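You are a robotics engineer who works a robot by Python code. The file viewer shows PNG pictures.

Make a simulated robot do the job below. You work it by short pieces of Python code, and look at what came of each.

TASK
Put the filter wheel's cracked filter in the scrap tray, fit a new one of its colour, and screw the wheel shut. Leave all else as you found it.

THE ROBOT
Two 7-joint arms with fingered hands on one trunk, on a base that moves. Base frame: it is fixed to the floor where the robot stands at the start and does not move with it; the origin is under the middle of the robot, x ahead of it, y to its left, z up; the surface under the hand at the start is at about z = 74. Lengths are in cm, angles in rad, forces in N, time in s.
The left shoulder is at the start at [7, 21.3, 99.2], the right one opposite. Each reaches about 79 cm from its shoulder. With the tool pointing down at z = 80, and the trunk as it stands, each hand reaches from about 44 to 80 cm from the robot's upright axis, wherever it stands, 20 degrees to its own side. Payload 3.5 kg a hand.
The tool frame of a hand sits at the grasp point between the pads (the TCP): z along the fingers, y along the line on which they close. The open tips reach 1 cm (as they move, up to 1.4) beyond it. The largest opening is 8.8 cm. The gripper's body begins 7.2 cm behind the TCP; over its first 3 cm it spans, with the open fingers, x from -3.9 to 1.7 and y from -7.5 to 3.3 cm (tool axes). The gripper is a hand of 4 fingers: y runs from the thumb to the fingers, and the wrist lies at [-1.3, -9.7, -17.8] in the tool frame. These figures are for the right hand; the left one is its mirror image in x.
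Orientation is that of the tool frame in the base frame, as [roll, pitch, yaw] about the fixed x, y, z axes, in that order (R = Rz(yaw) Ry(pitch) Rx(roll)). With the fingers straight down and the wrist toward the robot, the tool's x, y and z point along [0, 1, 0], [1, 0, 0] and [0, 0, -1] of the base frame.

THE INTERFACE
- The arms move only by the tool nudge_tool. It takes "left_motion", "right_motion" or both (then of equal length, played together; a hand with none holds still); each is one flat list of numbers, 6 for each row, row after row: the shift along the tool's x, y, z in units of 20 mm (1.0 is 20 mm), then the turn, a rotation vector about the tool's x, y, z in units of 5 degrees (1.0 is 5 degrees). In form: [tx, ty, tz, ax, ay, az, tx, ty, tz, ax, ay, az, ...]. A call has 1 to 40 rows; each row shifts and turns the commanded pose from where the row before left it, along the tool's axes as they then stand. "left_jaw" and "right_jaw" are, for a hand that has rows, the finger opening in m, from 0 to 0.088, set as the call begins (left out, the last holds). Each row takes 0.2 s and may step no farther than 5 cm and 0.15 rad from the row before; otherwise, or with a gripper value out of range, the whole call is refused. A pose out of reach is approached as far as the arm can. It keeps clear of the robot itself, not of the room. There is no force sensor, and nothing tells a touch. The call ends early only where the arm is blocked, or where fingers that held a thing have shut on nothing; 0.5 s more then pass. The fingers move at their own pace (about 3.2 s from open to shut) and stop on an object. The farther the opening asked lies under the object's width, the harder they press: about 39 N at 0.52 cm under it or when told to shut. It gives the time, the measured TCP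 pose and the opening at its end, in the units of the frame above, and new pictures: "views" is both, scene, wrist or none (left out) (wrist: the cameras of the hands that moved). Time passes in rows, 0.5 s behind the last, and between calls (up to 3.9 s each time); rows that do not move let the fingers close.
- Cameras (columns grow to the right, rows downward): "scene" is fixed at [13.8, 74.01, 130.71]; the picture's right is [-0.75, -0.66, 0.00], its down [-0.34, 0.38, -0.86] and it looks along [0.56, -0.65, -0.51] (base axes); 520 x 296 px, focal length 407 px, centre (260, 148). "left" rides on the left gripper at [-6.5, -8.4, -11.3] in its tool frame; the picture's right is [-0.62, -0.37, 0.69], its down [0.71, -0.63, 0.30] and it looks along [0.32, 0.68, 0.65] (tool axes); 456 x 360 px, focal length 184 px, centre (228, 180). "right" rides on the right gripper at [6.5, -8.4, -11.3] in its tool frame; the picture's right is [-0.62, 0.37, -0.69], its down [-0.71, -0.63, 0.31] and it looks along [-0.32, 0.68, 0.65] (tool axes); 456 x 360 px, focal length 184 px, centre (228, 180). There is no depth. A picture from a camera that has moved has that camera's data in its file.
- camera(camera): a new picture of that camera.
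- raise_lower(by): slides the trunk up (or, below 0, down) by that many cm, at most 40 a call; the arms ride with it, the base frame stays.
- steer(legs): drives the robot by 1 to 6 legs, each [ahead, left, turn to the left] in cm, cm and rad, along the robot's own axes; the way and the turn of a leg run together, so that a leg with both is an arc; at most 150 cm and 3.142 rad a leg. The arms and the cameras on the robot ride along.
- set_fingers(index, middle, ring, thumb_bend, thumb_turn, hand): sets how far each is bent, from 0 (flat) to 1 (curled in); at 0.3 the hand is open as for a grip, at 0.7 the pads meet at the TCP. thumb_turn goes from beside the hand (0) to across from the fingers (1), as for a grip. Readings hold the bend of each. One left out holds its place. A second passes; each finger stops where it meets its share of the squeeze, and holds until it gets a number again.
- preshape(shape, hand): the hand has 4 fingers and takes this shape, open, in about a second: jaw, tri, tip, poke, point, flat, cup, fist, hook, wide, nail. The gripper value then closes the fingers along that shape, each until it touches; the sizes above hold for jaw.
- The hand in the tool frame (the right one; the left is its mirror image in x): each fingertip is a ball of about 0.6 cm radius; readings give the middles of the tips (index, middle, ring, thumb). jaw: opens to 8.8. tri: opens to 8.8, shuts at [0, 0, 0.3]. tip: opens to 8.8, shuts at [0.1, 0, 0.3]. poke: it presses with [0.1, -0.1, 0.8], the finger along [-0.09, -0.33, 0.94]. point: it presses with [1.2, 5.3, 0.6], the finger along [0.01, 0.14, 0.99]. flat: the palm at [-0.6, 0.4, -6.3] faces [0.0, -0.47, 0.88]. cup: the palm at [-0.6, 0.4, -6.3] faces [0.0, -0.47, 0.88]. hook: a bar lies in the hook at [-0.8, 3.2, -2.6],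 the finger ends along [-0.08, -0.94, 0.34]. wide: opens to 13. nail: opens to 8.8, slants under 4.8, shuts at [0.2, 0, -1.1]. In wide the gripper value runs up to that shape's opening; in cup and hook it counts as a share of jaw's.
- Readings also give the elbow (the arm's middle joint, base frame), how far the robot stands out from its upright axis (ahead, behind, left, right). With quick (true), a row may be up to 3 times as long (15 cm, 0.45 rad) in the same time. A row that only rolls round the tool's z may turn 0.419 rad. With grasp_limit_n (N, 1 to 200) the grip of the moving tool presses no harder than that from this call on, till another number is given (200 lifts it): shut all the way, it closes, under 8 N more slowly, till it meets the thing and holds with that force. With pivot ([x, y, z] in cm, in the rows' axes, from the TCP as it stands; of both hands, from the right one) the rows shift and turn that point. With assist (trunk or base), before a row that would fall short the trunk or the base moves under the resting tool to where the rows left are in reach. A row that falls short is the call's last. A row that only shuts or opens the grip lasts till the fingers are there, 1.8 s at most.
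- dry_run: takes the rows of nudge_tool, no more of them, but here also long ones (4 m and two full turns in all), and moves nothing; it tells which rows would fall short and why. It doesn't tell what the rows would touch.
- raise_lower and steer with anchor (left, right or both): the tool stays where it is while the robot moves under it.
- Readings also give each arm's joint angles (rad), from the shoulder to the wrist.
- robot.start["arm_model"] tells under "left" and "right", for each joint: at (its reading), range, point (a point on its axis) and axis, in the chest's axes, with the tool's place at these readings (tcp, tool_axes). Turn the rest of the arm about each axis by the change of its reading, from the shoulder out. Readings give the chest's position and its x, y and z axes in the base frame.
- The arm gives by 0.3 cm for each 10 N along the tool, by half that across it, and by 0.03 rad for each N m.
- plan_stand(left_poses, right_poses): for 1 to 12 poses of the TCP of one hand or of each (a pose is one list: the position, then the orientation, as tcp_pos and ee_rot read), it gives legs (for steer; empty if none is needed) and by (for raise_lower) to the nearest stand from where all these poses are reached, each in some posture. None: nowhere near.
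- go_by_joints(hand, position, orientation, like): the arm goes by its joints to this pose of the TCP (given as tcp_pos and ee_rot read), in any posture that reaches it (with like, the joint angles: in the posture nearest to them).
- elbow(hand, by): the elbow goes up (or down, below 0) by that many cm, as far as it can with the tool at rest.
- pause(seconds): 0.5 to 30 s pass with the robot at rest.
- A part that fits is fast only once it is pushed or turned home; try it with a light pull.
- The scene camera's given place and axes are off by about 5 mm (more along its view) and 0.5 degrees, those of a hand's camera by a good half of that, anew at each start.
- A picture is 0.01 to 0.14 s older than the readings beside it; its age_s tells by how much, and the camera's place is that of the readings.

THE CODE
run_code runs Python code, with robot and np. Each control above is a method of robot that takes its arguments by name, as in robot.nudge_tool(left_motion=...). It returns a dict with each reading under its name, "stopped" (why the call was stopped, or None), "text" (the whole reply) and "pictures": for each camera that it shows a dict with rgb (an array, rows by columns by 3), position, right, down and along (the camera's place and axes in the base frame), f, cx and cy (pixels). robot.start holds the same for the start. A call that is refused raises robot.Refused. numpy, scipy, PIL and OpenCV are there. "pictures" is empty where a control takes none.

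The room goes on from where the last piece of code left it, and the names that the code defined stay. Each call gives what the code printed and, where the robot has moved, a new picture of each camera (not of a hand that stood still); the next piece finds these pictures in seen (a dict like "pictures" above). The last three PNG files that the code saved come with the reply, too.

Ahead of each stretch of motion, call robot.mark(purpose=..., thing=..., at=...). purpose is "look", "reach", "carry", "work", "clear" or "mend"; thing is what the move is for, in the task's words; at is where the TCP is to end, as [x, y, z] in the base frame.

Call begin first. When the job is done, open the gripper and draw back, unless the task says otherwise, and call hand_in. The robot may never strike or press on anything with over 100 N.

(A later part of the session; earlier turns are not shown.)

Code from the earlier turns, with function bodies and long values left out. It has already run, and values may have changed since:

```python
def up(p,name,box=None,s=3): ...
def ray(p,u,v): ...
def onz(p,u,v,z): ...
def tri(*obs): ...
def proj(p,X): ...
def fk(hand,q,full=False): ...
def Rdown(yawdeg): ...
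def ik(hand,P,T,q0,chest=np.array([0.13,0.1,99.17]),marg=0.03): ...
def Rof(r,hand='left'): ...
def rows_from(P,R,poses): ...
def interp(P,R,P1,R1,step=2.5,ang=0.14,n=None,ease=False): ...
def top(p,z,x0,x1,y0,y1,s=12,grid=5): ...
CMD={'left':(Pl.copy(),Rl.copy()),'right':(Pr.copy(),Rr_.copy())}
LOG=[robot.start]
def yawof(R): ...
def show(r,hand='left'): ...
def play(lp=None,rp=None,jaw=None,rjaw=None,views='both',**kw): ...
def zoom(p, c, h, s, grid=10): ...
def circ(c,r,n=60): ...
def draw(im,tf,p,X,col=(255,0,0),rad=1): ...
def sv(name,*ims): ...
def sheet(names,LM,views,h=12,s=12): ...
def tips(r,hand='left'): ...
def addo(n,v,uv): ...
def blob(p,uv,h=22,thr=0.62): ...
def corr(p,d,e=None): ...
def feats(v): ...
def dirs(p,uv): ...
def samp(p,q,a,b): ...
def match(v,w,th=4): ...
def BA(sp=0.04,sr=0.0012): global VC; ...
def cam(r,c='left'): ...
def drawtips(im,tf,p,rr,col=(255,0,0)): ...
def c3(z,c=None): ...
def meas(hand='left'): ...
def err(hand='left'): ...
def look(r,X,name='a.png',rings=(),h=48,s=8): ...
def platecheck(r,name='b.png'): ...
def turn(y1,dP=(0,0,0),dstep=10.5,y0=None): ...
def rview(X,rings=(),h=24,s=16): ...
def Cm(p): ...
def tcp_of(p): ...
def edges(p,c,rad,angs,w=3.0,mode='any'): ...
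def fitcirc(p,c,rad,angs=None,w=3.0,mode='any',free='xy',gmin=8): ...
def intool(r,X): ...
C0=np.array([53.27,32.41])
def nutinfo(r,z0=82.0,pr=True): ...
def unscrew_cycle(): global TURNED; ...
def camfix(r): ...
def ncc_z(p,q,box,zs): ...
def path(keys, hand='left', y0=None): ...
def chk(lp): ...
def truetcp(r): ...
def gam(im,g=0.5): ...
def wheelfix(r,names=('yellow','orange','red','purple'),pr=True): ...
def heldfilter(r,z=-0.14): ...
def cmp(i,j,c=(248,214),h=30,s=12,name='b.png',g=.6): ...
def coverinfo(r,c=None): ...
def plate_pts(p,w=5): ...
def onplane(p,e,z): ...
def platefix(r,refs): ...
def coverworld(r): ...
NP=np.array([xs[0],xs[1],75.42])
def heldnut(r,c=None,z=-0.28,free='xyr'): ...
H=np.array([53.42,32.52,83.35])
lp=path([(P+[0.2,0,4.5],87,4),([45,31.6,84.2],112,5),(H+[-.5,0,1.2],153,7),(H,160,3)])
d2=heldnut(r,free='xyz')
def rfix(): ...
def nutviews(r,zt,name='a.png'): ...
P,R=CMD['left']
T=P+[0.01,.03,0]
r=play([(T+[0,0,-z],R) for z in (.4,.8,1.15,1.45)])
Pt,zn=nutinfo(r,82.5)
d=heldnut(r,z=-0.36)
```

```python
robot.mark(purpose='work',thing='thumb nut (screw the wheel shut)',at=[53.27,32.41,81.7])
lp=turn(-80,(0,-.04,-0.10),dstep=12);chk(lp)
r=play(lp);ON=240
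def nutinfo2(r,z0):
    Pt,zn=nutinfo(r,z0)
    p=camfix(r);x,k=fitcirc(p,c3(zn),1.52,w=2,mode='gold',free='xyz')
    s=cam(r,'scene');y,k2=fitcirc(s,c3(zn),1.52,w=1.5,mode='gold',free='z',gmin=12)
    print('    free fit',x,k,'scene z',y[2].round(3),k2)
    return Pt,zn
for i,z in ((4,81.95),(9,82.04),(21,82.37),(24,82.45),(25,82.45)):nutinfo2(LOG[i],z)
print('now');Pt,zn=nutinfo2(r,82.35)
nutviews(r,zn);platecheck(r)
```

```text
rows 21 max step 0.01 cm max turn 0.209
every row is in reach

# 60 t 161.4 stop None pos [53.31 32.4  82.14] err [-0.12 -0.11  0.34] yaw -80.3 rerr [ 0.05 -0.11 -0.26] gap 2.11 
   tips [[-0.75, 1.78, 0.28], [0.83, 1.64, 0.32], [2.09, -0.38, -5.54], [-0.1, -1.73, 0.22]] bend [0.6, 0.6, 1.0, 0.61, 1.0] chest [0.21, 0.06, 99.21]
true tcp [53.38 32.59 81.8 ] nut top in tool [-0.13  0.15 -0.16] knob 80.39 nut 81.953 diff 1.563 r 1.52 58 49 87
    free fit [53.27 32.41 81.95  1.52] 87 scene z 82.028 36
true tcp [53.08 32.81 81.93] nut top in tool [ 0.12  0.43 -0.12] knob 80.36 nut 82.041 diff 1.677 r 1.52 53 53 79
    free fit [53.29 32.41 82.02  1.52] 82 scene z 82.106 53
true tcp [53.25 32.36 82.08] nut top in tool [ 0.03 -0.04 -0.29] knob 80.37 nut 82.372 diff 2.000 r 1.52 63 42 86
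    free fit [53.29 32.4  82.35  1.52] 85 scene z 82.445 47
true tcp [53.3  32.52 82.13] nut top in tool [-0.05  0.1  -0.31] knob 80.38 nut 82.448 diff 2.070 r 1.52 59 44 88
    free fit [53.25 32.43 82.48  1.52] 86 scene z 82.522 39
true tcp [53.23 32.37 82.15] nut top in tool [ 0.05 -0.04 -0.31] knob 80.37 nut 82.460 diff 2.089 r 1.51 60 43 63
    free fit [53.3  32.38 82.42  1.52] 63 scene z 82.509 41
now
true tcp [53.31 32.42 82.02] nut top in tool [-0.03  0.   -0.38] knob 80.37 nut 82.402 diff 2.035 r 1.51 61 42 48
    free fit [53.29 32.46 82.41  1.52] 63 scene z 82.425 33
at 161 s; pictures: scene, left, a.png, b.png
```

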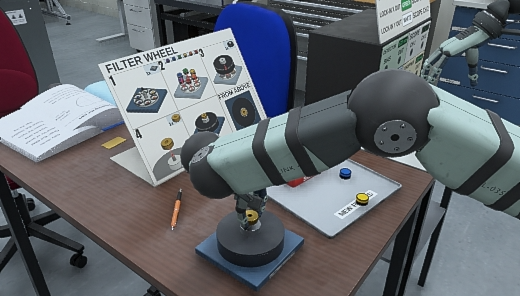

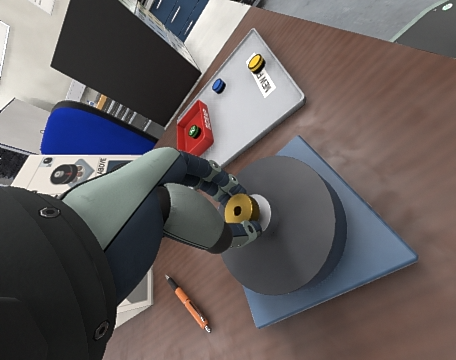

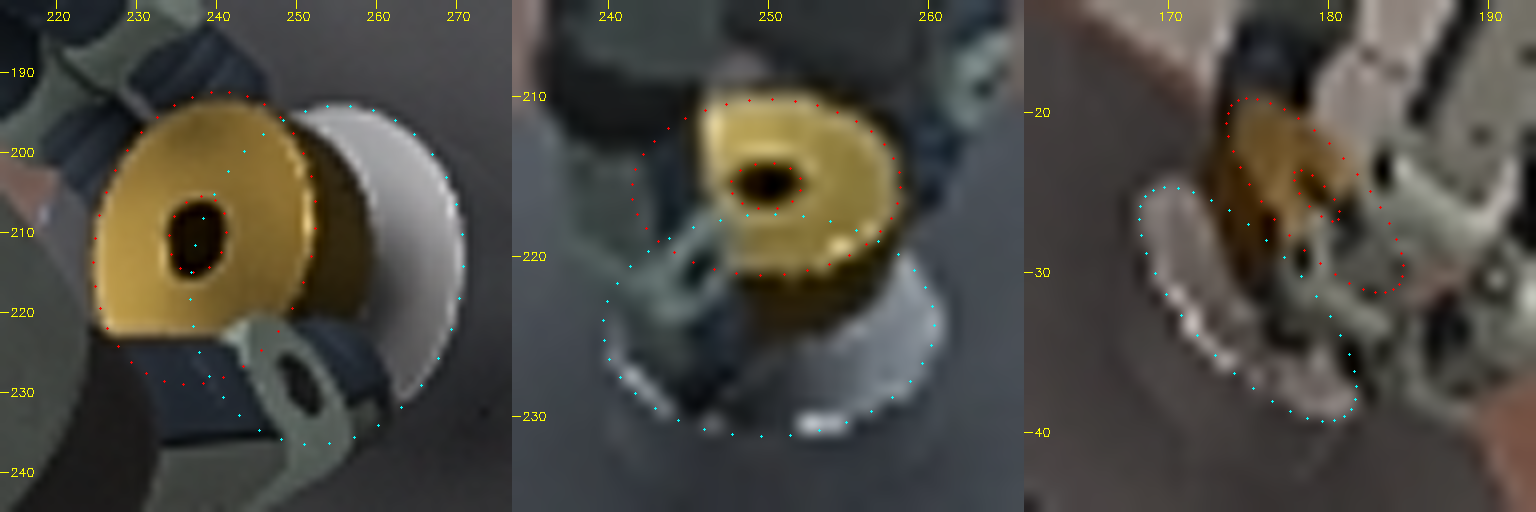

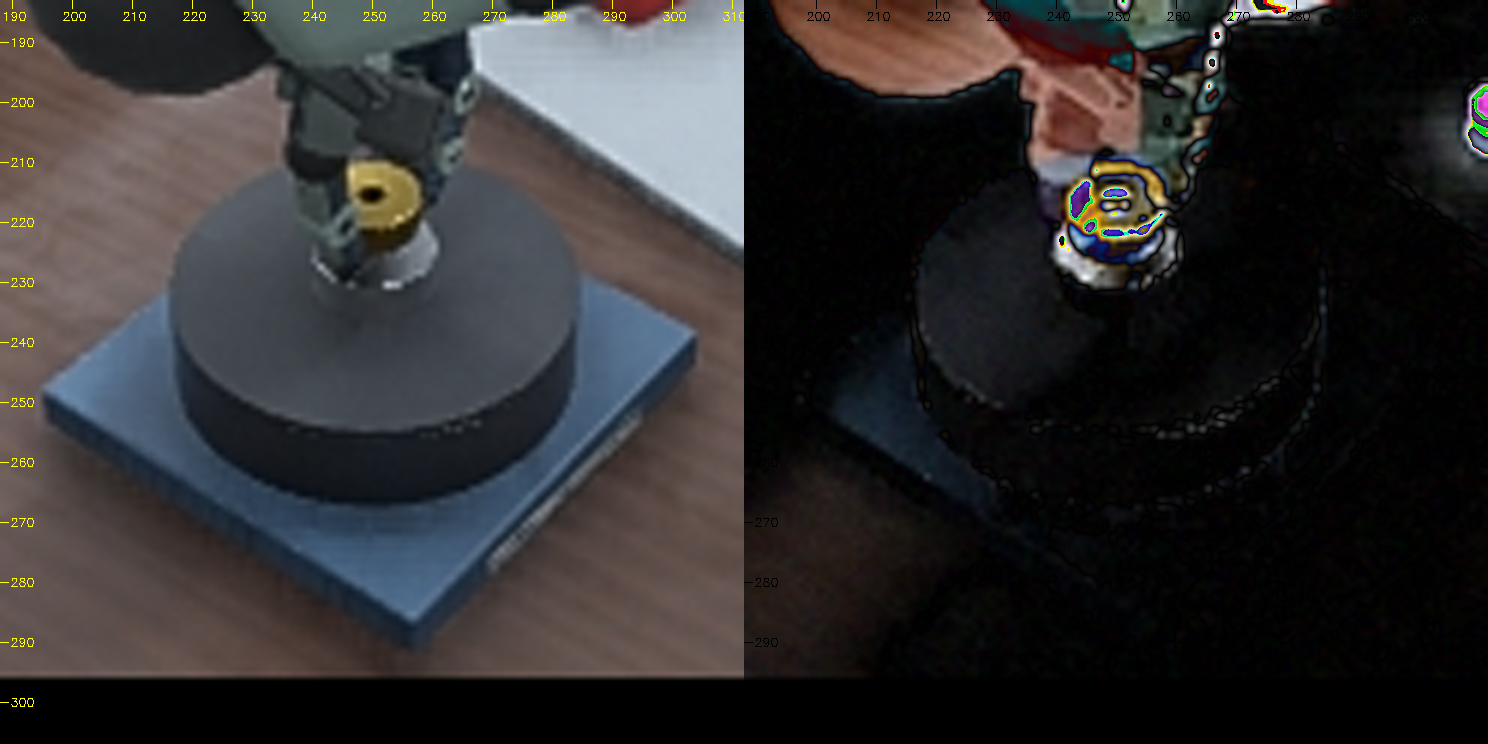

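```python
def regrip(zn,y=160,limit=None):
    P,R=CMD['left']
    T=np.array([53.45,32.47,zn-0.36])
    P1=P+[0,0,.1];CMD0=CMD['left'];CMD['left']=(P1,R);lp=[(P1,R)]*3+turn(y,T-P1,dstep=19);CMD['left']=CMD0
    r=play(lp,jaw=0.043)
    Pt,z=nutinfo(r,zn)
    d=np.r_[C0,zn-0.25]-Pt
    assert r['stopped'] is None and np.linalg.norm(d)<0.5
    kw={} if limit is None else {'grasp_limit_n':limit}
    r=play([(T+0.6*d,Rdown(y))]*4,jaw=0.0,**kw);nutinfo(r,zn)
    return r
def screw_cycle():
    global ON
    zn=82.455-0.125*ON/360
    regrip(zn)
    r=play(turn(-80,np.array([53.42,32.49,zn-0.083-0.36])-CMD['left'][0],dstep=13));ON+=240
    Pt,z=nutinfo2(r,zn-.083);print('on',ON,'expected',82.455-0.125*ON/360)
    return r,z
r,zn=screw_cycle()
nutviews(r,zn);platecheck(r)
```

```text
# 61 t 165.2 stop None pos [53.16 32.39 82.02] err [-0.29 -0.08  0.01] yaw 160.0 rerr [ 0.37  0.02 -0.01] gap 4.34 
   tips [[-0.84, 2.75, 0.37], [0.81, 2.76, 0.25], [2.12, -0.56, -4.71], [0.01, -2.9, 0.32]] bend [0.5, 0.5, 0.95, 0.51, 1.0] chest [0.33, -0.03, 99.19]
true tcp [53.18 32.52 82.06] nut top in tool [ 0.07 -0.12 -0.25] knob 80.36 nut 82.304 diff 1.948 r 1.53 61 41 82
# 62 t 167.8 stop None pos [53.39 32.37 82.09] err [-0.11 -0.03  0.04] yaw 159.8 rerr [ 0.37  0.02 -0.18] gap 2.24 
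   tips [[-0.67, 1.62, 0.33], [0.84, 1.78, 0.32], [2.05, -0.41, -5.43], [-0.01, -1.9, 0.28]] bend [0.61, 0.6, 1.0, 0.6, 1.0] chest [0.28, -0.16, 98.98]
true tcp [53.24 32.51 82.07] nut top in tool [ 0.08 -0.06 -0.23] knob 80.36 nut 82.294 diff 1.936 r 1.55 60 42 55
# 63 t 172.2 stop None pos [53.13 32.26 82.02] err [-0.29 -0.23  0.09] yaw -80.4 rerr [ 0.14 -0.27 -0.37] gap 2.2 
   tips [[-0.71, 1.76, 0.33], [0.82, 1.72, 0.26], [2.05, -0.41, -5.43], [0.12, -1.74, 0.19]] bend [0.6, 0.59, 1.0, 0.6, 1.0] chest [0.34, 0.07, 99.11]
true tcp [53.19 32.44 82.  ] nut top in tool [ 0.07  0.05 -0.31] knob 80.35 nut 82.311 diff 1.965 r 1.51 61 47 53
    free fit [53.33 32.4  82.26  1.52] 62 scene z 82.354 40
on 480 expected 82.28833333333333
at 172 s; pictures: scene, a.png, b.png
```

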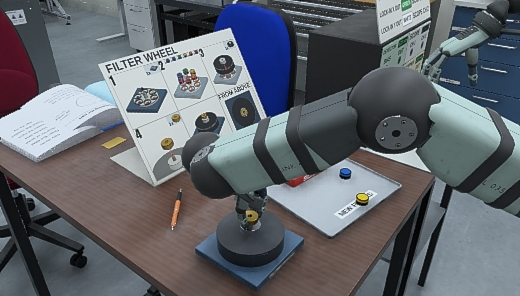

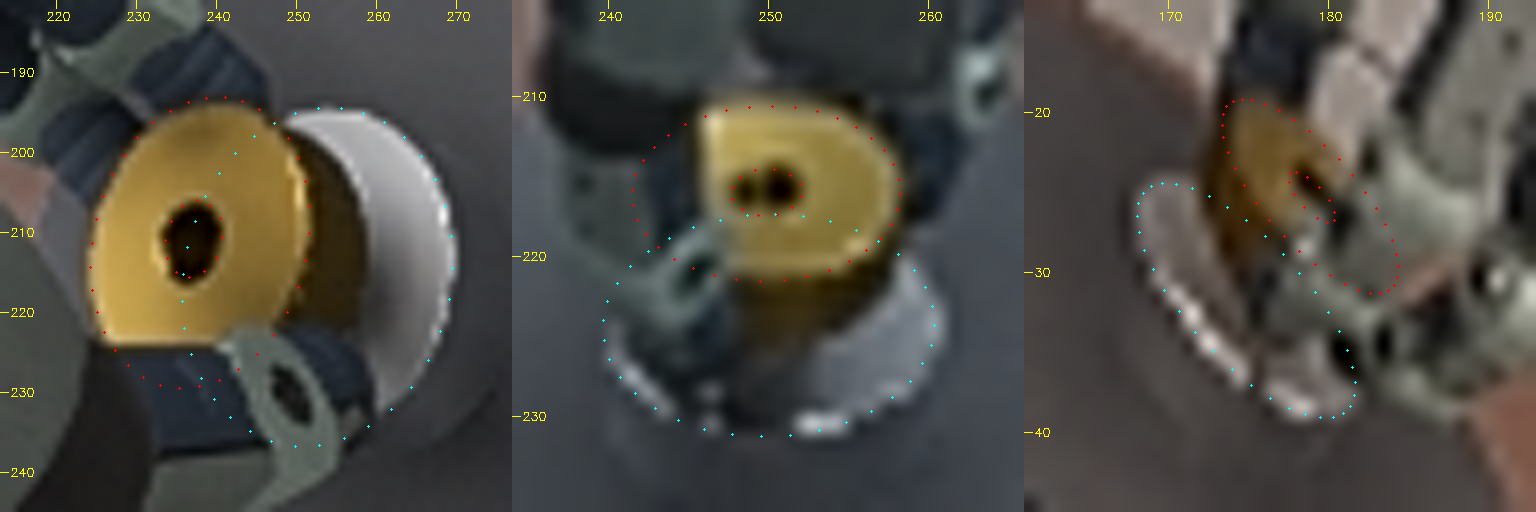

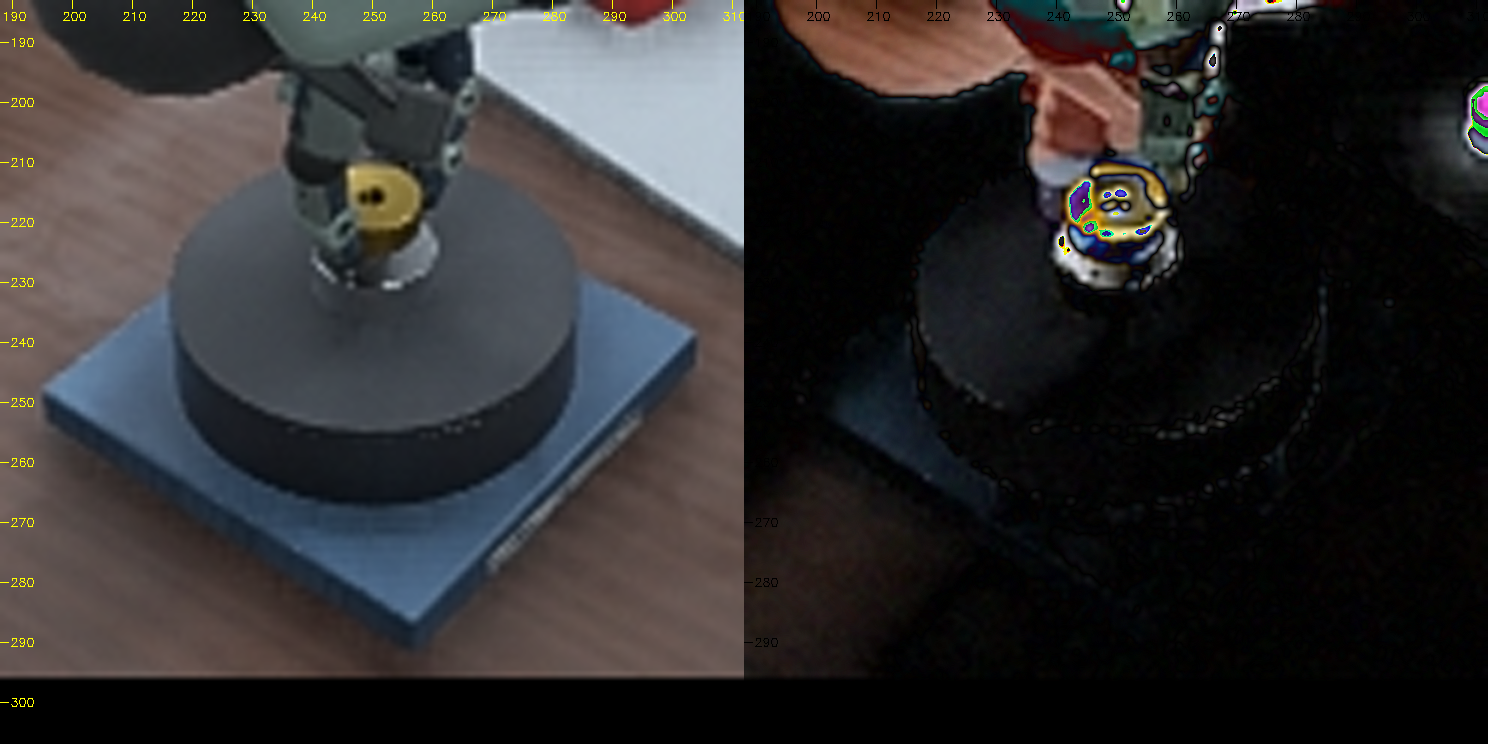

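```python
for k in range(3):
    r,zn=screw_cycle()
    if r['stopped'] or abs(zn-(82.455-0.125*ON/360)-0.025)>0.06:break
nutviews(r,zn);platecheck(r)
```

```text
# 64 t 176.0 stop None pos [53.2  32.31 81.98] err [-0.25 -0.16  0.05] yaw 160.1 rerr [0.37 0.02 0.11] gap 4.3 
   tips [[-0.81, 2.84, 0.24], [0.65, 2.82, 0.39], [2.1, -0.62, -4.78], [-0.02, -2.8, 0.19]] bend [0.5, 0.5, 0.95, 0.5, 1.0] chest [0.3, 0.03, 99.12]
true tcp [53.01 32.51 81.95] nut top in tool [ 0.01 -0.28 -0.27] knob 80.33 nut 82.218 diff 1.888 r 1.52 68 46 79
# 65 t 177.3 stop None pos [53.28 32.42 82.06] err [-0.33  0.01  0.08] yaw 159.9 rerr [ 0.23  0.13 -0.12] gap 2.3 
   tips [[-0.82, 1.61, 0.26], [0.78, 1.56, 0.27], [2.17, -0.6, -4.83], [0.01, -1.89, 0.25]] bend [0.61, 0.61, 0.97, 0.58, 1.0] chest [0.29, 0.04, 99.11]
true tcp [53.2  32.48 82.02] nut top in tool [ 0.04 -0.09 -0.2 ] knob 80.35 nut 82.219 diff 1.871 r 1.54 65 46 60
# 66 t 181.8 stop None pos [53.41 32.29 82.06] err [-0.01 -0.2   0.21] yaw -80.1 rerr [-0.21 -0.33 -0.09] gap 2.1 
   tips [[-0.75, 1.53, 0.27], [0.78, 1.52, 0.36], [2.19, -0.42, -5.53], [0.01, -1.89, 0.25]] bend [0.62, 0.61, 1.0, 0.58, 1.0] chest [0.31, 0.11, 99.14]
true tcp [53.29 32.29 81.9 ] nut top in tool [ 0.   -0.12 -0.32] knob 80.35 nut 82.217 diff 1.869 r 1.50 60 44 46
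    free fit [53.29 32.44 82.2   1.52] 58 scene z 82.242 38
on 720 expected 82.205
# 67 t 185.7 stop None pos [53.21 32.41 81.93] err [-0.24 -0.06  0.09] yaw 160.2 rerr [ 0.24 -0.18  0.22] gap 4.39 
   tips [[-0.68, 2.86, 0.34], [0.8, 2.71, 0.37], [2.11, -0.6, -4.68], [0.07, -2.91, 0.23]] bend [0.5, 0.51, 0.95, 0.5, 1.0] chest [0.29, 0.04, 99.14]
true tcp [53.06 32.51 81.89] nut top in tool [ 0.02 -0.23 -0.24] knob 80.35 nut 82.134 diff 1.788 r 1.54 64 47 80
# 68 t 187.0 stop None pos [53.31 32.43 82.06] err [-0.27  0.02  0.18] yaw 160.0 rerr [ 0.18 -0.16  0.05] gap 2.57 
   tips [[-0.73, 1.73, 0.32], [0.75, 1.73, 0.35], [2.11, -0.6, -4.68], [0.04, -2.18, 0.19]] bend [0.6, 0.6, 0.95, 0.57, 1.0] chest [0.31, -0.13, 99.16]
true tcp [53.15 32.54 81.98] nut top in tool [ 0.08 -0.16 -0.15] knob 80.35 nut 82.134 diff 1.782 r 1.54 58 45 60
# 69 t 191.4 stop None pos [53.29 32.27 81.77] err [-0.13 -0.22  0.01] yaw -80.1 rerr [ 0.08 -0.28 -0.09] gap 2.27 
   tips [[-0.71, 1.58, 0.3], [0.78, 1.65, 0.32], [2.25, -0.39, -5.54], [0.1, -1.86, 0.21]] bend [0.61, 0.6, 1.0, 0.6, 1.0] chest [0.31, -0.09, 99.17]
true tcp [53.18 32.38 81.83] nut top in tool [ 0.1  -0.02 -0.32] knob 80.37 nut 82.150 diff 1.779 r 1.51 65 50 45
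    free fit [53.32 32.42 82.12  1.52] 61 scene z 82.194 38
on 960 expected 82.12166666666667
# 70 t 195.1 stop None pos [53.18 32.5  81.64] err [-0.27  0.03 -0.12] yaw 160.2 rerr [0.41 0.13 0.22] gap 4.32 
   tips [[-0.76, 2.71, 0.23], [0.67, 2.73, 0.37], [2.05, -0.58, -4.67], [0.08, -2.82, 0.16]] bend [0.51, 0.51, 0.95, 0.5, 1.0] chest [0.33, -0.12, 99.17]
true tcp [52.97 32.59 81.62] nut top in tool [ 0.06 -0.34 -0.42] knob 80.34 nut 82.037 diff 1.697 r 1.53 59 39 78
# 71 t 196.4 stop None pos [53.32 32.25 81.93] err [-0.31 -0.11  0.02] yaw 160.0 rerr [ 0.02 -0.11 -0.01] gap 2.6 
   tips [[-0.68, 1.88, 0.27], [0.72, 1.62, 0.41], [2.05, -0.58, -4.67], [0.02, -2.1, 0.22]] bend [0.58, 0.6, 0.95, 0.57, 1.0] chest [0.31, -0.14, 99.17]
true tcp [53.15 32.35 81.9 ] nut top in tool [-0.1  -0.1  -0.15] knob 80.36 nut 82.058 diff 1.693 r 1.53 65 43 61
# 72 t 201.0 stop None pos [53.27 32.44 81.76] err [-0.15 -0.05  0.08] yaw -80.3 rerr [-0.15 -0.32 -0.32] gap 2.39 
   tips [[-0.83, 1.74, 0.27], [0.78, 1.75, 0.32], [2.1, -0.3, -5.44], [0.13, -1.77, 0.28]] bend [0.6, 0.6, 1.0, 0.59, 1.0] chest [0.33, 0.0, 99.14]
true tcp [53.26 32.47 81.76] nut top in tool [ 0.    0.06 -0.33] knob 80.35 nut 82.091 diff 1.742 r 1.49 62 43 43
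    free fit [53.4  32.33 81.92  1.52] 56 scene z 82.087 39
on 1200 expected 82.03833333333333
at 201 s; pictures: scene, a.png, b.png
```

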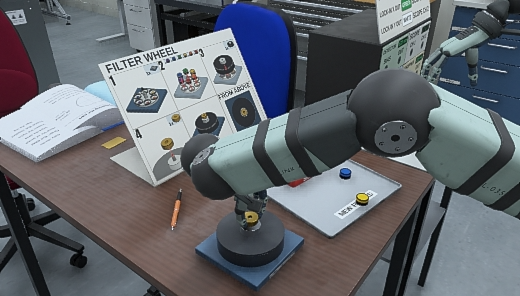

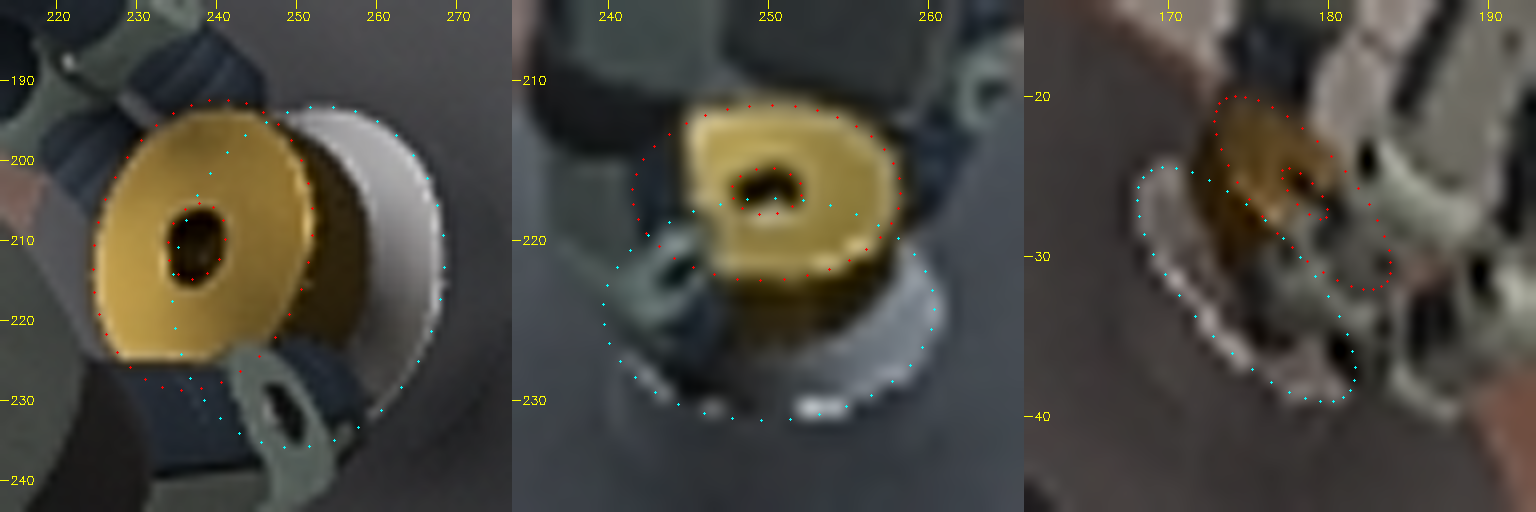

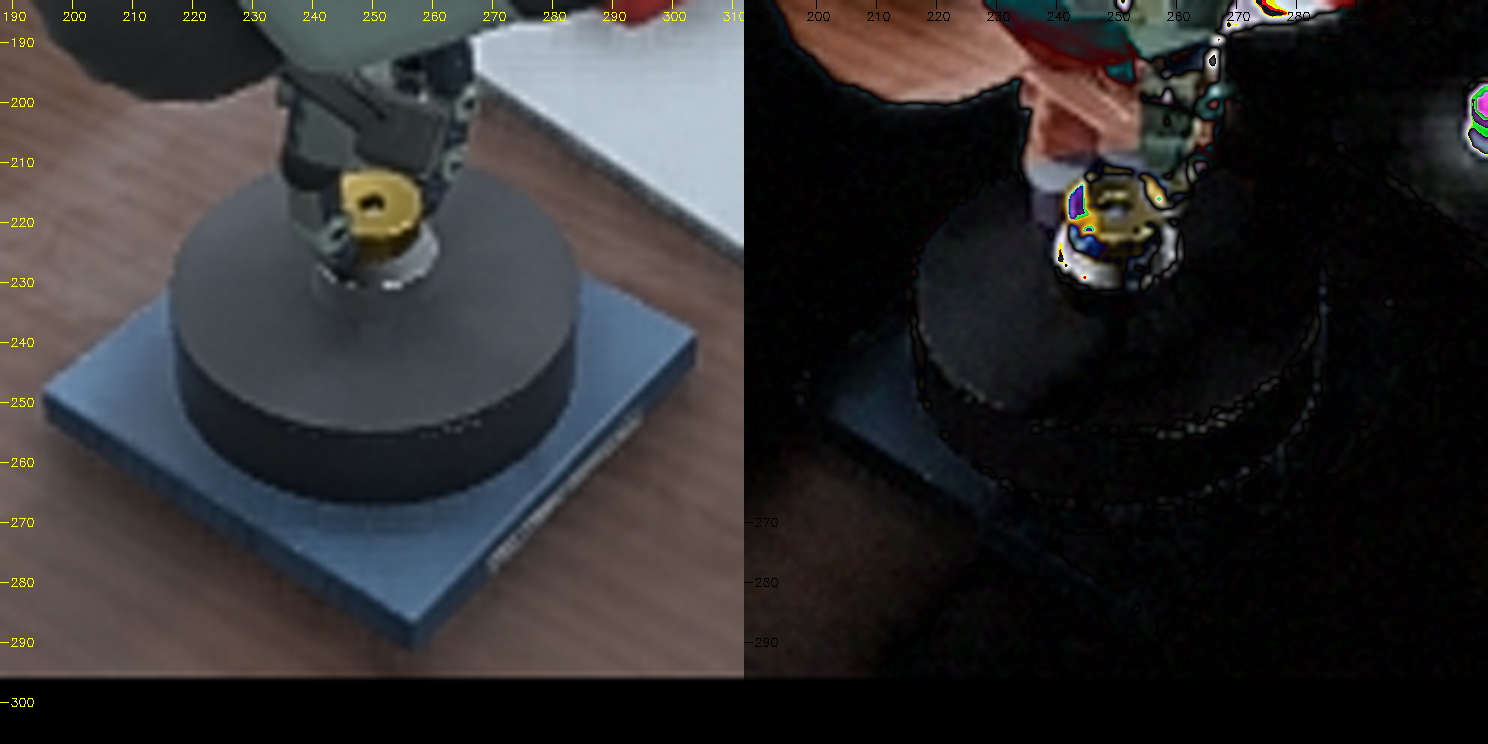

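```python
def plateang(r):
    out=[]
    for p in (VC['S'],dict(VC['S'],rgb=r['pictures']['scene']['rgb'])):
        a_={}
        for k,(e,z,a,t,n) in plate_pts(p,w=7).items():
            Q=onplane(p,e,z)[:,:2]-a;c=np.polyfit(Q@t-7.3,Q@n,1);a_[k]=(round(float(np.degrees(c[0])),2),round(float(c[1]),2),len(e))
        out.append(a_)
    print('plate',out[1],'ref',out[0])
r=regrip(82.04,limit=18)
r=play(turn(0,np.array([53.42,32.49,81.62])-CMD['left'][0],dstep=12));ON+=160
Pt,zn=nutinfo2(r,81.98);plateang(r)
nutviews(r,zn);platecheck(r)
```

```text
# 73 t 204.9 stop None pos [53.02 32.42 81.58] err [-0.43 -0.05 -0.1 ] yaw 160.0 rerr [ 0.48 -0.02 -0.01] gap 4.22 
   tips [[-0.8, 2.69, 0.31], [0.64, 2.81, 0.33], [2.1, -0.61, -4.73], [0.05, -2.79, 0.27]] bend [0.51, 0.5, 0.95, 0.5, 1.0] chest [0.28, -0.04, 99.14]
true tcp [52.88 32.61 81.54] nut top in tool [ 0.06 -0.43 -0.43] knob 80.36 nut 81.976 diff 1.616 r 1.52 65 43 72
Traceback (most recent call last):
  File "code60", line 10, in <module>
    r=regrip(82.04,limit=18)
  File "code58", line 9, in regrip
    assert r['stopped'] is None and np.linalg.norm(d)<0.5
           ^^^^^^^^^^^^^^^^^^^^^^^^^^^^^^^^^^^^^^^^^^^^^^
AssertionError
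at 205 s; pictures: scene, left
```

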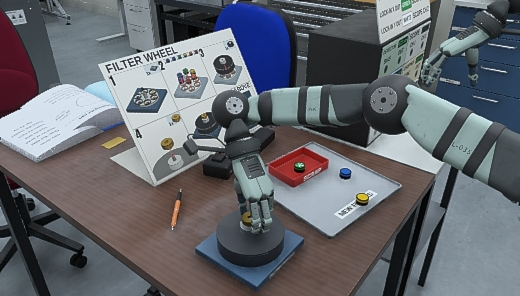

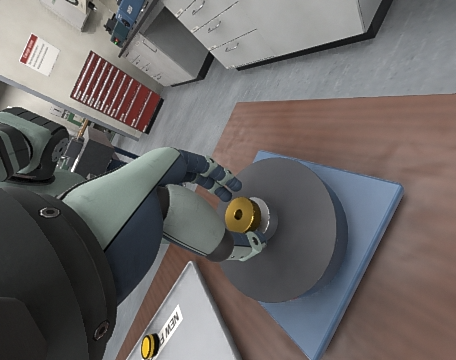

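```python
d=np.r_[C0,81.76]-np.array([52.88,32.61,81.54])
T=CMD['left'][0]+0.55*d
r=play([(T,Rdown(160))]*4,jaw=0.0,grasp_limit_n=18);nutinfo(r,82.0)
r=play(turn(0,np.array([53.45,32.49,81.62])-CMD['left'][0],dstep=12));ON+=160
Pt,zn=nutinfo2(r,81.98);plateang(r)
nutviews(r,zn);platecheck(r)
```

```text
# 74 t 206.3 stop None pos [53.1  32.42 81.71] err [-0.56  0.06 -0.09] yaw 159.7 rerr [ 0.34  0.09 -0.29] gap 2.33 
   tips [[-0.71, 1.4, 0.32], [0.67, 1.5, 0.29], [2.1, -0.6, -4.86], [-0.09, -2.14, 0.29]] bend [0.62, 0.62, 0.96, 0.57, 1.0] chest [0.2, -0.03, 99.11]
true tcp [53.04 32.56 81.68] nut top in tool [ 0.06 -0.27 -0.26] knob 80.35 nut 81.943 diff 1.593 r 1.54 61 46 62
# 75 t 209.7 stop None pos [53.41 32.28 81.73] err [-0.04 -0.21  0.11] yaw 0.0 rerr [ 0.06 -0.66  0.01] gap 1.77 
   tips [[-0.89, 1.52, 0.43], [0.75, 1.66, 0.37], [2.14, -0.3, -5.53], [0.19, -1.94, 0.19]] bend [0.61, 0.61, 1.0, 0.6, 1.0] chest [0.41, 0.08, 99.27]
true tcp [53.43 32.45 81.7 ] nut top in tool [-0.04 -0.16 -0.33] knob 80.35 nut 82.027 diff 1.682 r 1.52 63 41 58
    free fit [53.24 32.39 82.06  1.52] 58 scene z 82.035 39
plate {0: (0.19, 0.08, 17), 1: (0.04, 0.1, 21), 2: (1.63, -0.19, 60), 3: (0.15, -0.31, 60)} ref {0: (0.07, 0.09, 18), 1: (-8.3, 0.8, 32), 2: (1.55, -0.21, 60), 3: (0.48, -0.27, 60)}
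at 210 s; pictures: scene, left, a.png, b.png
```

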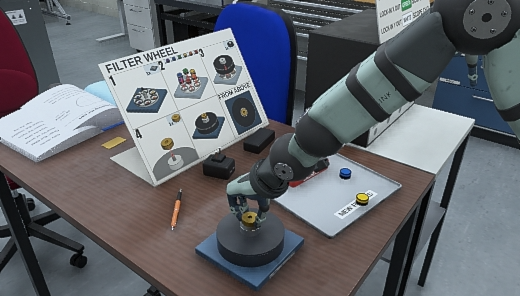

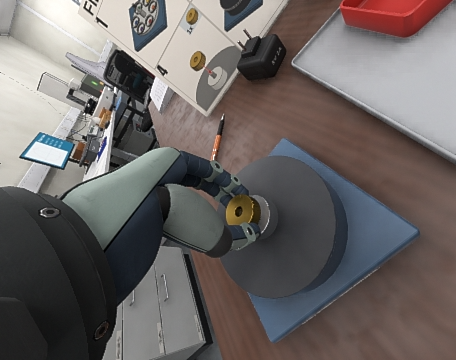

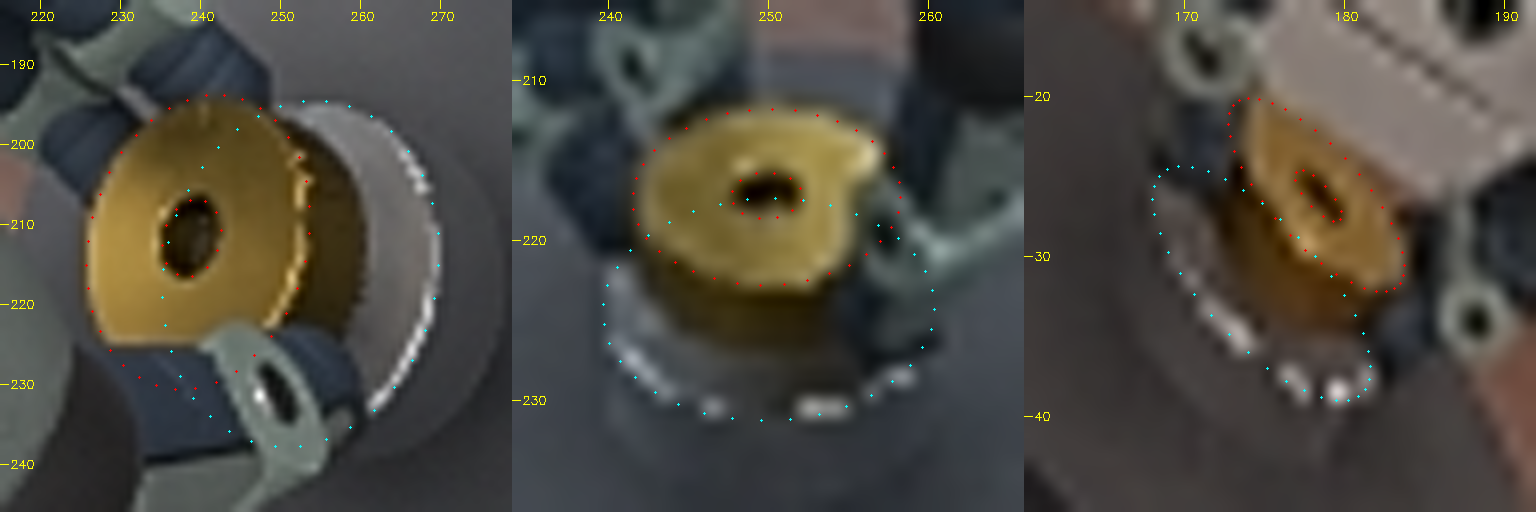

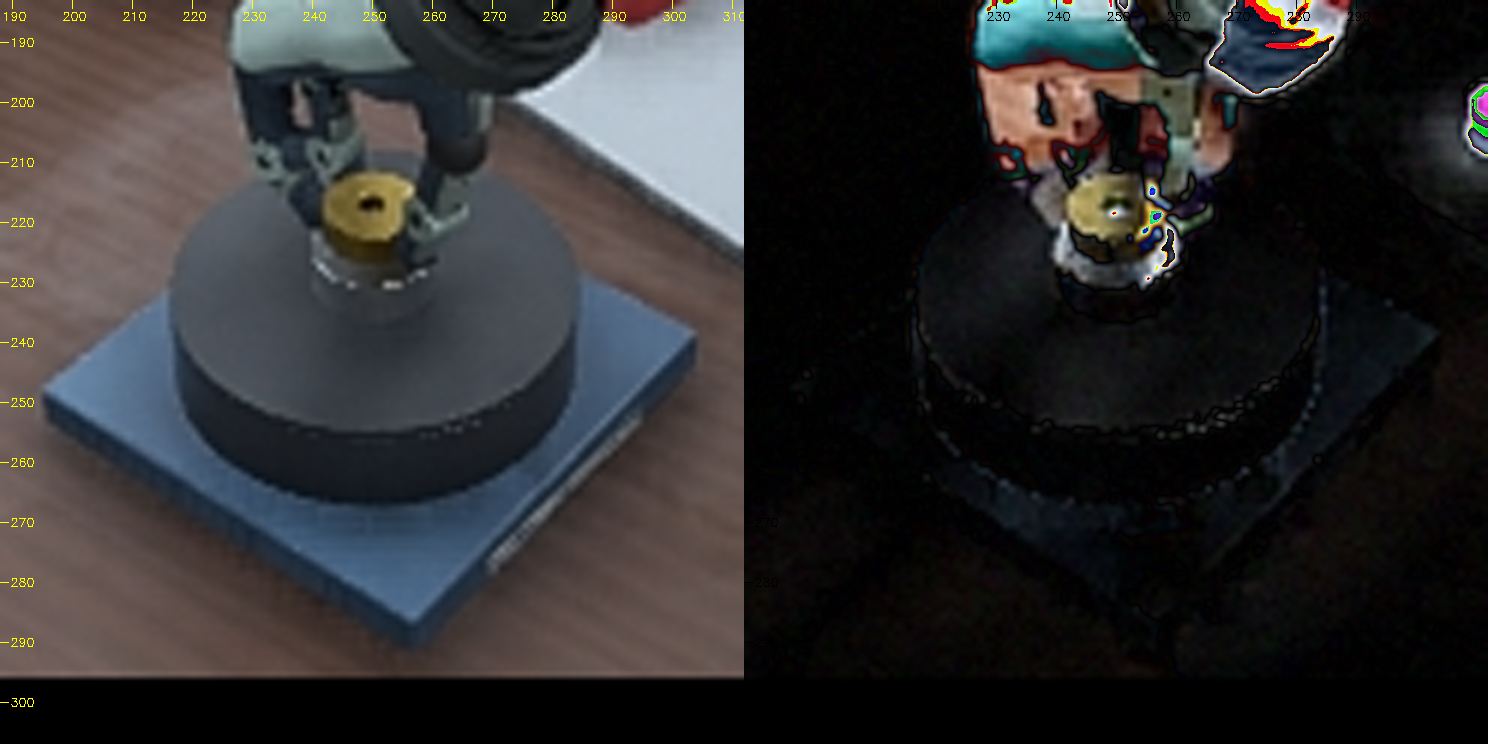

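```python
def plateang(r):
    p=dict(VC['S'],rgb=r['pictures']['scene']['rgb']);a_={}
    for k,(e,z,a,t,n) in plate_pts(p,w=7).items():
        Q=onplane(p,e,z)[:,:2]-a;c=np.polyfit(Q@t-7.3,Q@n,1);a_[k]=(round(float(np.degrees(c[0])),2),round(float(c[1]),2),len(e))
    print('plate',a_)
    return 2 in a_ and 3 in a_ and a_[2][2]>50 and abs(a_[2][0]-1.55)<1.2 and abs(a_[3][0]-.3)<1.2
i0=len(LOG)-1
for k in range(4):
    r=play(turn(-20*(k+1),(0,0,-.005),dstep=10));ON+=20
    nutinfo2(r,81.97)
    if not plateang(r) or r['stopped']:break
sv('a.png',*[zoom(LOG[i]['pictures']['left'],(244,212),32,6)[0] for i in range(i0,len(LOG))])
platecheck(r)
```

```text
# 76 t 210.7 stop None pos [53.38 32.26 81.73] err [-0.07 -0.23  0.11] yaw -20.1 rerr [-0.06 -0.32 -0.1 ] gap 1.77 
   tips [[-0.89, 1.52, 0.43], [0.75, 1.66, 0.37], [2.14, -0.3, -5.53], [0.19, -1.94, 0.19]] bend [0.61, 0.6, 1.0, 0.6, 1.0] chest [0.41, 0.07, 99.27]
true tcp [53.4  32.4  81.71] nut top in tool [-0.04 -0.12 -0.35] knob 80.36 nut 82.054 diff 1.694 r 1.51 64 35 56
    free fit [53.21 32.43 82.1   1.52] 57 scene z 82.012 39
plate {0: (0.48, 0.11, 17), 1: (0.08, 0.1, 21), 2: (1.59, -0.18, 60), 3: (0.24, -0.3, 60)}
# 77 t 211.8 stop None pos [53.34 32.22 81.62] err [-0.11 -0.27  0.01] yaw -40.1 rerr [ 0.04 -0.31 -0.1 ] gap 1.9 
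   tips [[-0.62, 1.52, 0.37], [0.75, 1.66, 0.37], [2.14, -0.3, -5.53], [-0.03, -1.88, 0.19]] bend [0.61, 0.61, 1.0, 0.57, 1.0] chest [0.44, 0.03, 99.27]
true tcp [53.4  32.35 81.68] nut top in tool [-0.04 -0.14 -0.36] knob 80.37 nut 82.036 diff 1.668 r 1.51 58 45 50
    free fit [53.25 32.45 82.05  1.52] 59 scene z 81.99 19
plate {0: (0.86, 0.15, 17), 1: (0.01, 0.1, 22), 2: (1.7, -0.18, 60), 3: (0.34, -0.28, 60)}
# 78 t 212.7 stop None pos [53.32 32.2  81.61] err [-0.13 -0.29  0.  ] yaw -60.3 rerr [ 0.01 -0.66 -0.27] gap 1.92 
   tips [[-0.62, 1.52, 0.37], [0.69, 1.65, 0.38], [2.14, -0.3, -5.53], [-0.03, -1.88, 0.19]] bend [0.61, 0.61, 1.0, 0.57, 1.0] chest [0.38, 0.01, 99.14]
true tcp [53.35 32.31 81.69] nut top in tool [-0.02 -0.12 -0.32] knob 80.39 nut 82.010 diff 1.624 r 1.52 57 50 52
    free fit [53.27 32.43 82.02  1.52] 55 scene z 81.991 22
plate {0: (0.51, 0.11, 17), 1: (0.19, 0.09, 21), 2: (1.42, -0.24, 60), 3: (0.08, -0.31, 60)}
# 79 t 213.7 stop None pos [53.38 32.22 81.57] err [-0.07 -0.27 -0.03] yaw -80.0 rerr [-0.13 -0.14  0.03] gap 1.94 
   tips [[-0.7, 1.49, 0.27], [0.69, 1.54, 0.22], [2.14, -0.3, -5.53], [-0.03, -1.88, 0.19]] bend [0.62, 0.61, 1.0, 0.57, 1.0] chest [0.38, 0.04, 99.14]
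true tcp [53.3  32.27 81.64] nut top in tool [-0.   -0.14 -0.36] knob 80.35 nut 81.997 diff 1.643 r 1.50 57 49 54
    free fit [53.32 32.41 81.95  1.52] 63 scene z 82.013 43
plate {0: (0.5, 0.12, 17), 1: (0.4, 0.07, 21), 2: (0.64, -0.2, 51), 3: (0.26, -0.3, 60)}
at 214 s; pictures: scene, left, a.png, b.png
```

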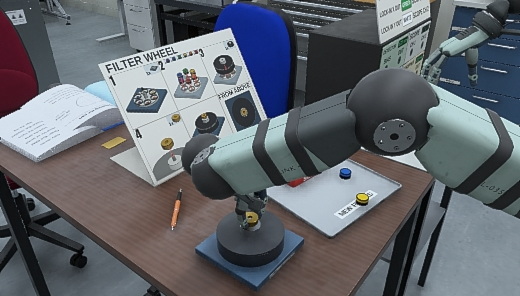

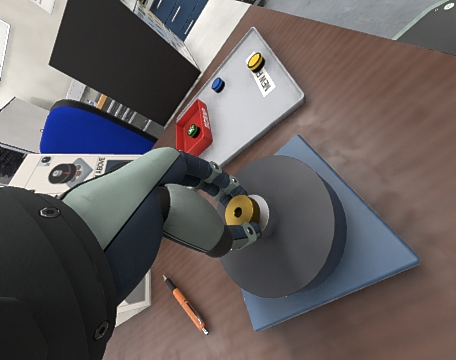

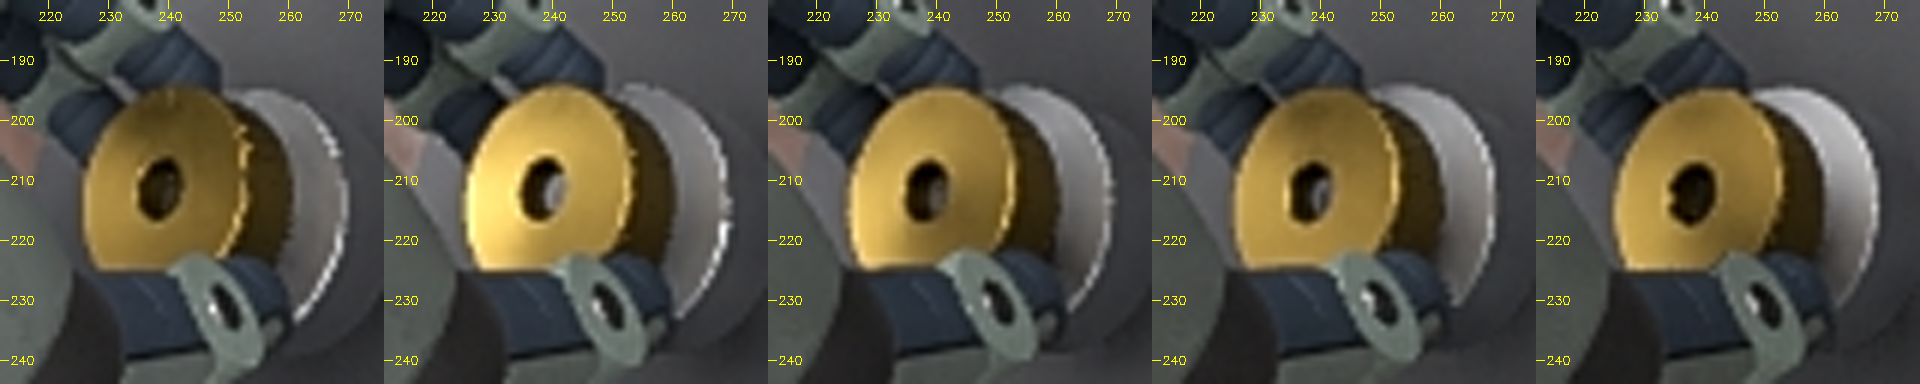

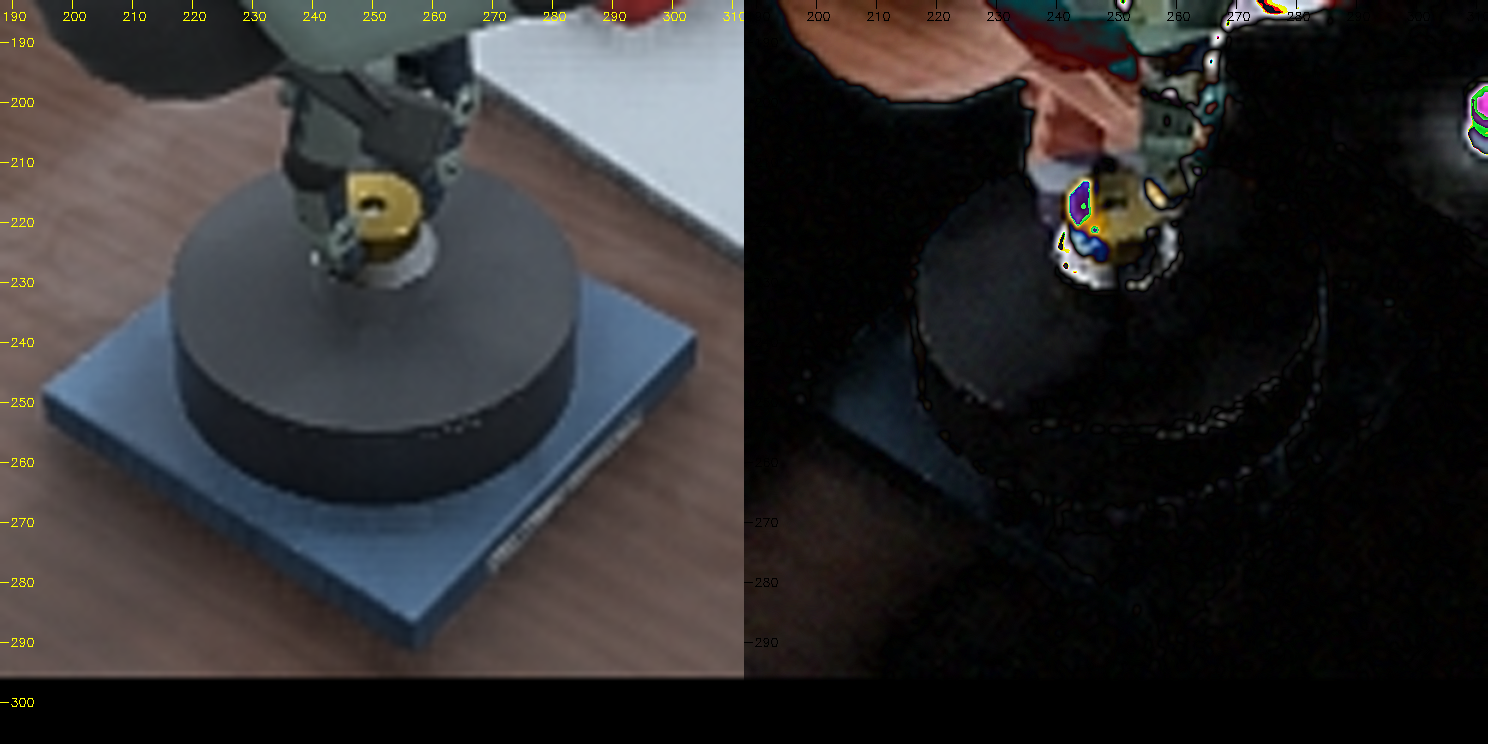

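```python
P,R=CMD['left']
T=np.array([53.45,32.5,81.65])
r=play([(P,R)]*3+turn(50,T-P,dstep=17),jaw=0.043)
Pt,z=nutinfo2(r,81.96)
d=np.r_[C0,81.72]-Pt;assert np.linalg.norm(d)<0.6
r=play([(T+0.6*d,Rdown(50))]*5,jaw=0.0,grasp_limit_n=18);nutinfo2(r,81.96)
i0=len(LOG)-1
for k in range(3):
    r=play(turn(50-20*(k+1),(0,0,-.005),dstep=10));ON+=20
    nutinfo2(r,81.96)
    if not plateang(r) or r['stopped']:break
sv('a.png',*[zoom(LOG[i]['pictures']['left'],(244,212),40,6)[0] for i in range(i0,len(LOG))])
platecheck(r)
```

```text
# 80 t 218.2 stop None pos [53.06 32.48 81.61] err [-0.39 -0.02 -0.04] yaw 49.9 rerr [ 0.31  0.04 -0.14] gap 4.42 
   tips [[-0.81, 2.78, 0.4], [0.82, 2.75, 0.32], [2.08, -0.64, -4.66], [-0.01, -2.96, 0.2]] bend [0.5, 0.5, 0.95, 0.5, 1.0] chest [0.28, -0.08, 99.22]
true tcp [53.1  32.61 81.56] nut top in tool [-0.25 -0.04 -0.42] knob 80.36 nut 81.976 diff 1.621 r 1.54 61 50 55
    free fit [53.32 32.34 82.04  1.52] 83 scene z 81.981 22
# 81 t 219.7 stop None pos [53.2  32.39 81.83] err [-0.35  0.01  0.08] yaw 49.9 rerr [ 0.31  0.04 -0.14] gap 2.11 
   tips [[-0.62, 1.73, 0.39], [0.76, 1.57, 0.3], [2.08, -0.57, -4.82], [0.08, -1.91, 0.18]] bend [0.6, 0.61, 0.96, 0.59, 1.0] chest [0.31, -0.06, 99.22]
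true tcp [53.27 32.6  81.7 ] nut top in tool [-0.12 -0.14 -0.23] knob 80.37 nut 81.936 diff 1.568 r 1.56 56 43 51
    free fit [53.32 32.32 82.04  1.52] 63 scene z 81.972 27
# 82 t 220.9 stop None pos [53.18 32.4  81.84] err [-0.37  0.02  0.1 ] yaw 30.1 rerr [ 0.35 -0.03  0.09] gap 1.95 
   tips [[-0.62, 1.73, 0.39], [0.82, 1.57, 0.25], [2.02, -0.38, -5.45], [-0.11, -1.77, 0.24]] bend [0.59, 0.62, 1.0, 0.59, 1.0] chest [0.27, 0.08, 99.11]
true tcp [53.26 32.6  81.7 ] nut top in tool [-0.17 -0.09 -0.23] knob 80.36 nut 81.937 diff 1.582 r 1.55 66 43 57
    free fit [53.29 32.36 81.99  1.52] 64 scene z 81.99 38
plate {0: (0.48, 0.12, 17), 1: (0.19, 0.09, 22), 2: (1.07, -0.15, 60), 3: (0.41, -0.3, 60)}
# 83 t 221.8 stop None pos [53.32 32.47 81.57] err [-0.23  0.09 -0.17] yaw 10.1 rerr [0.22 0.07 0.1 ] gap 1.96 
   tips [[-0.76, 1.63, 0.39], [0.72, 1.62, 0.27], [2.02, -0.38, -5.45], [-0.11, -1.77, 0.24]] bend [0.59, 0.62, 1.0, 0.59, 1.0] chest [0.3, 0.1, 99.11]
true tcp [53.31 32.68 81.71] nut top in tool [-0.25 -0.09 -0.27] knob 80.37 nut 81.975 diff 1.607 r 1.53 60 46 62
    free fit [53.28 32.38 81.99  1.52] 66 scene z 81.992 47
plate {0: (0.71, 0.13, 17), 1: (0.35, 0.08, 22), 2: (1.56, -0.18, 60), 3: (0.42, -0.28, 60)}
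# 84 t 223.0 stop None pos [53.37 32.47 81.57] err [-0.18  0.09 -0.16] yaw -9.8 rerr [ 0.21 -0.13  0.16] gap 1.95 
   tips [[-0.83, 1.78, 0.34], [0.91, 1.49, 0.28], [2.02, -0.38, -5.45], [-0.25, -1.78, 0.21]] bend [0.59, 0.62, 1.0, 0.6, 1.0] chest [0.31, 0.07, 99.22]
true tcp [53.36 32.67 81.71] nut top in tool [-0.27 -0.05 -0.29] knob 80.36 nut 82.003 diff 1.642 r 1.52 67 45 46
    free fit [53.22 32.42 82.04  1.52] 59 scene z 81.995 48
plate {0: (0.88, 0.15, 17), 1: (-6.47, 0.66, 25), 2: (1.28, -0.17, 60), 3: (0.35, -0.29, 60)}
at 223 s; pictures: scene, left, a.png, b.png
```

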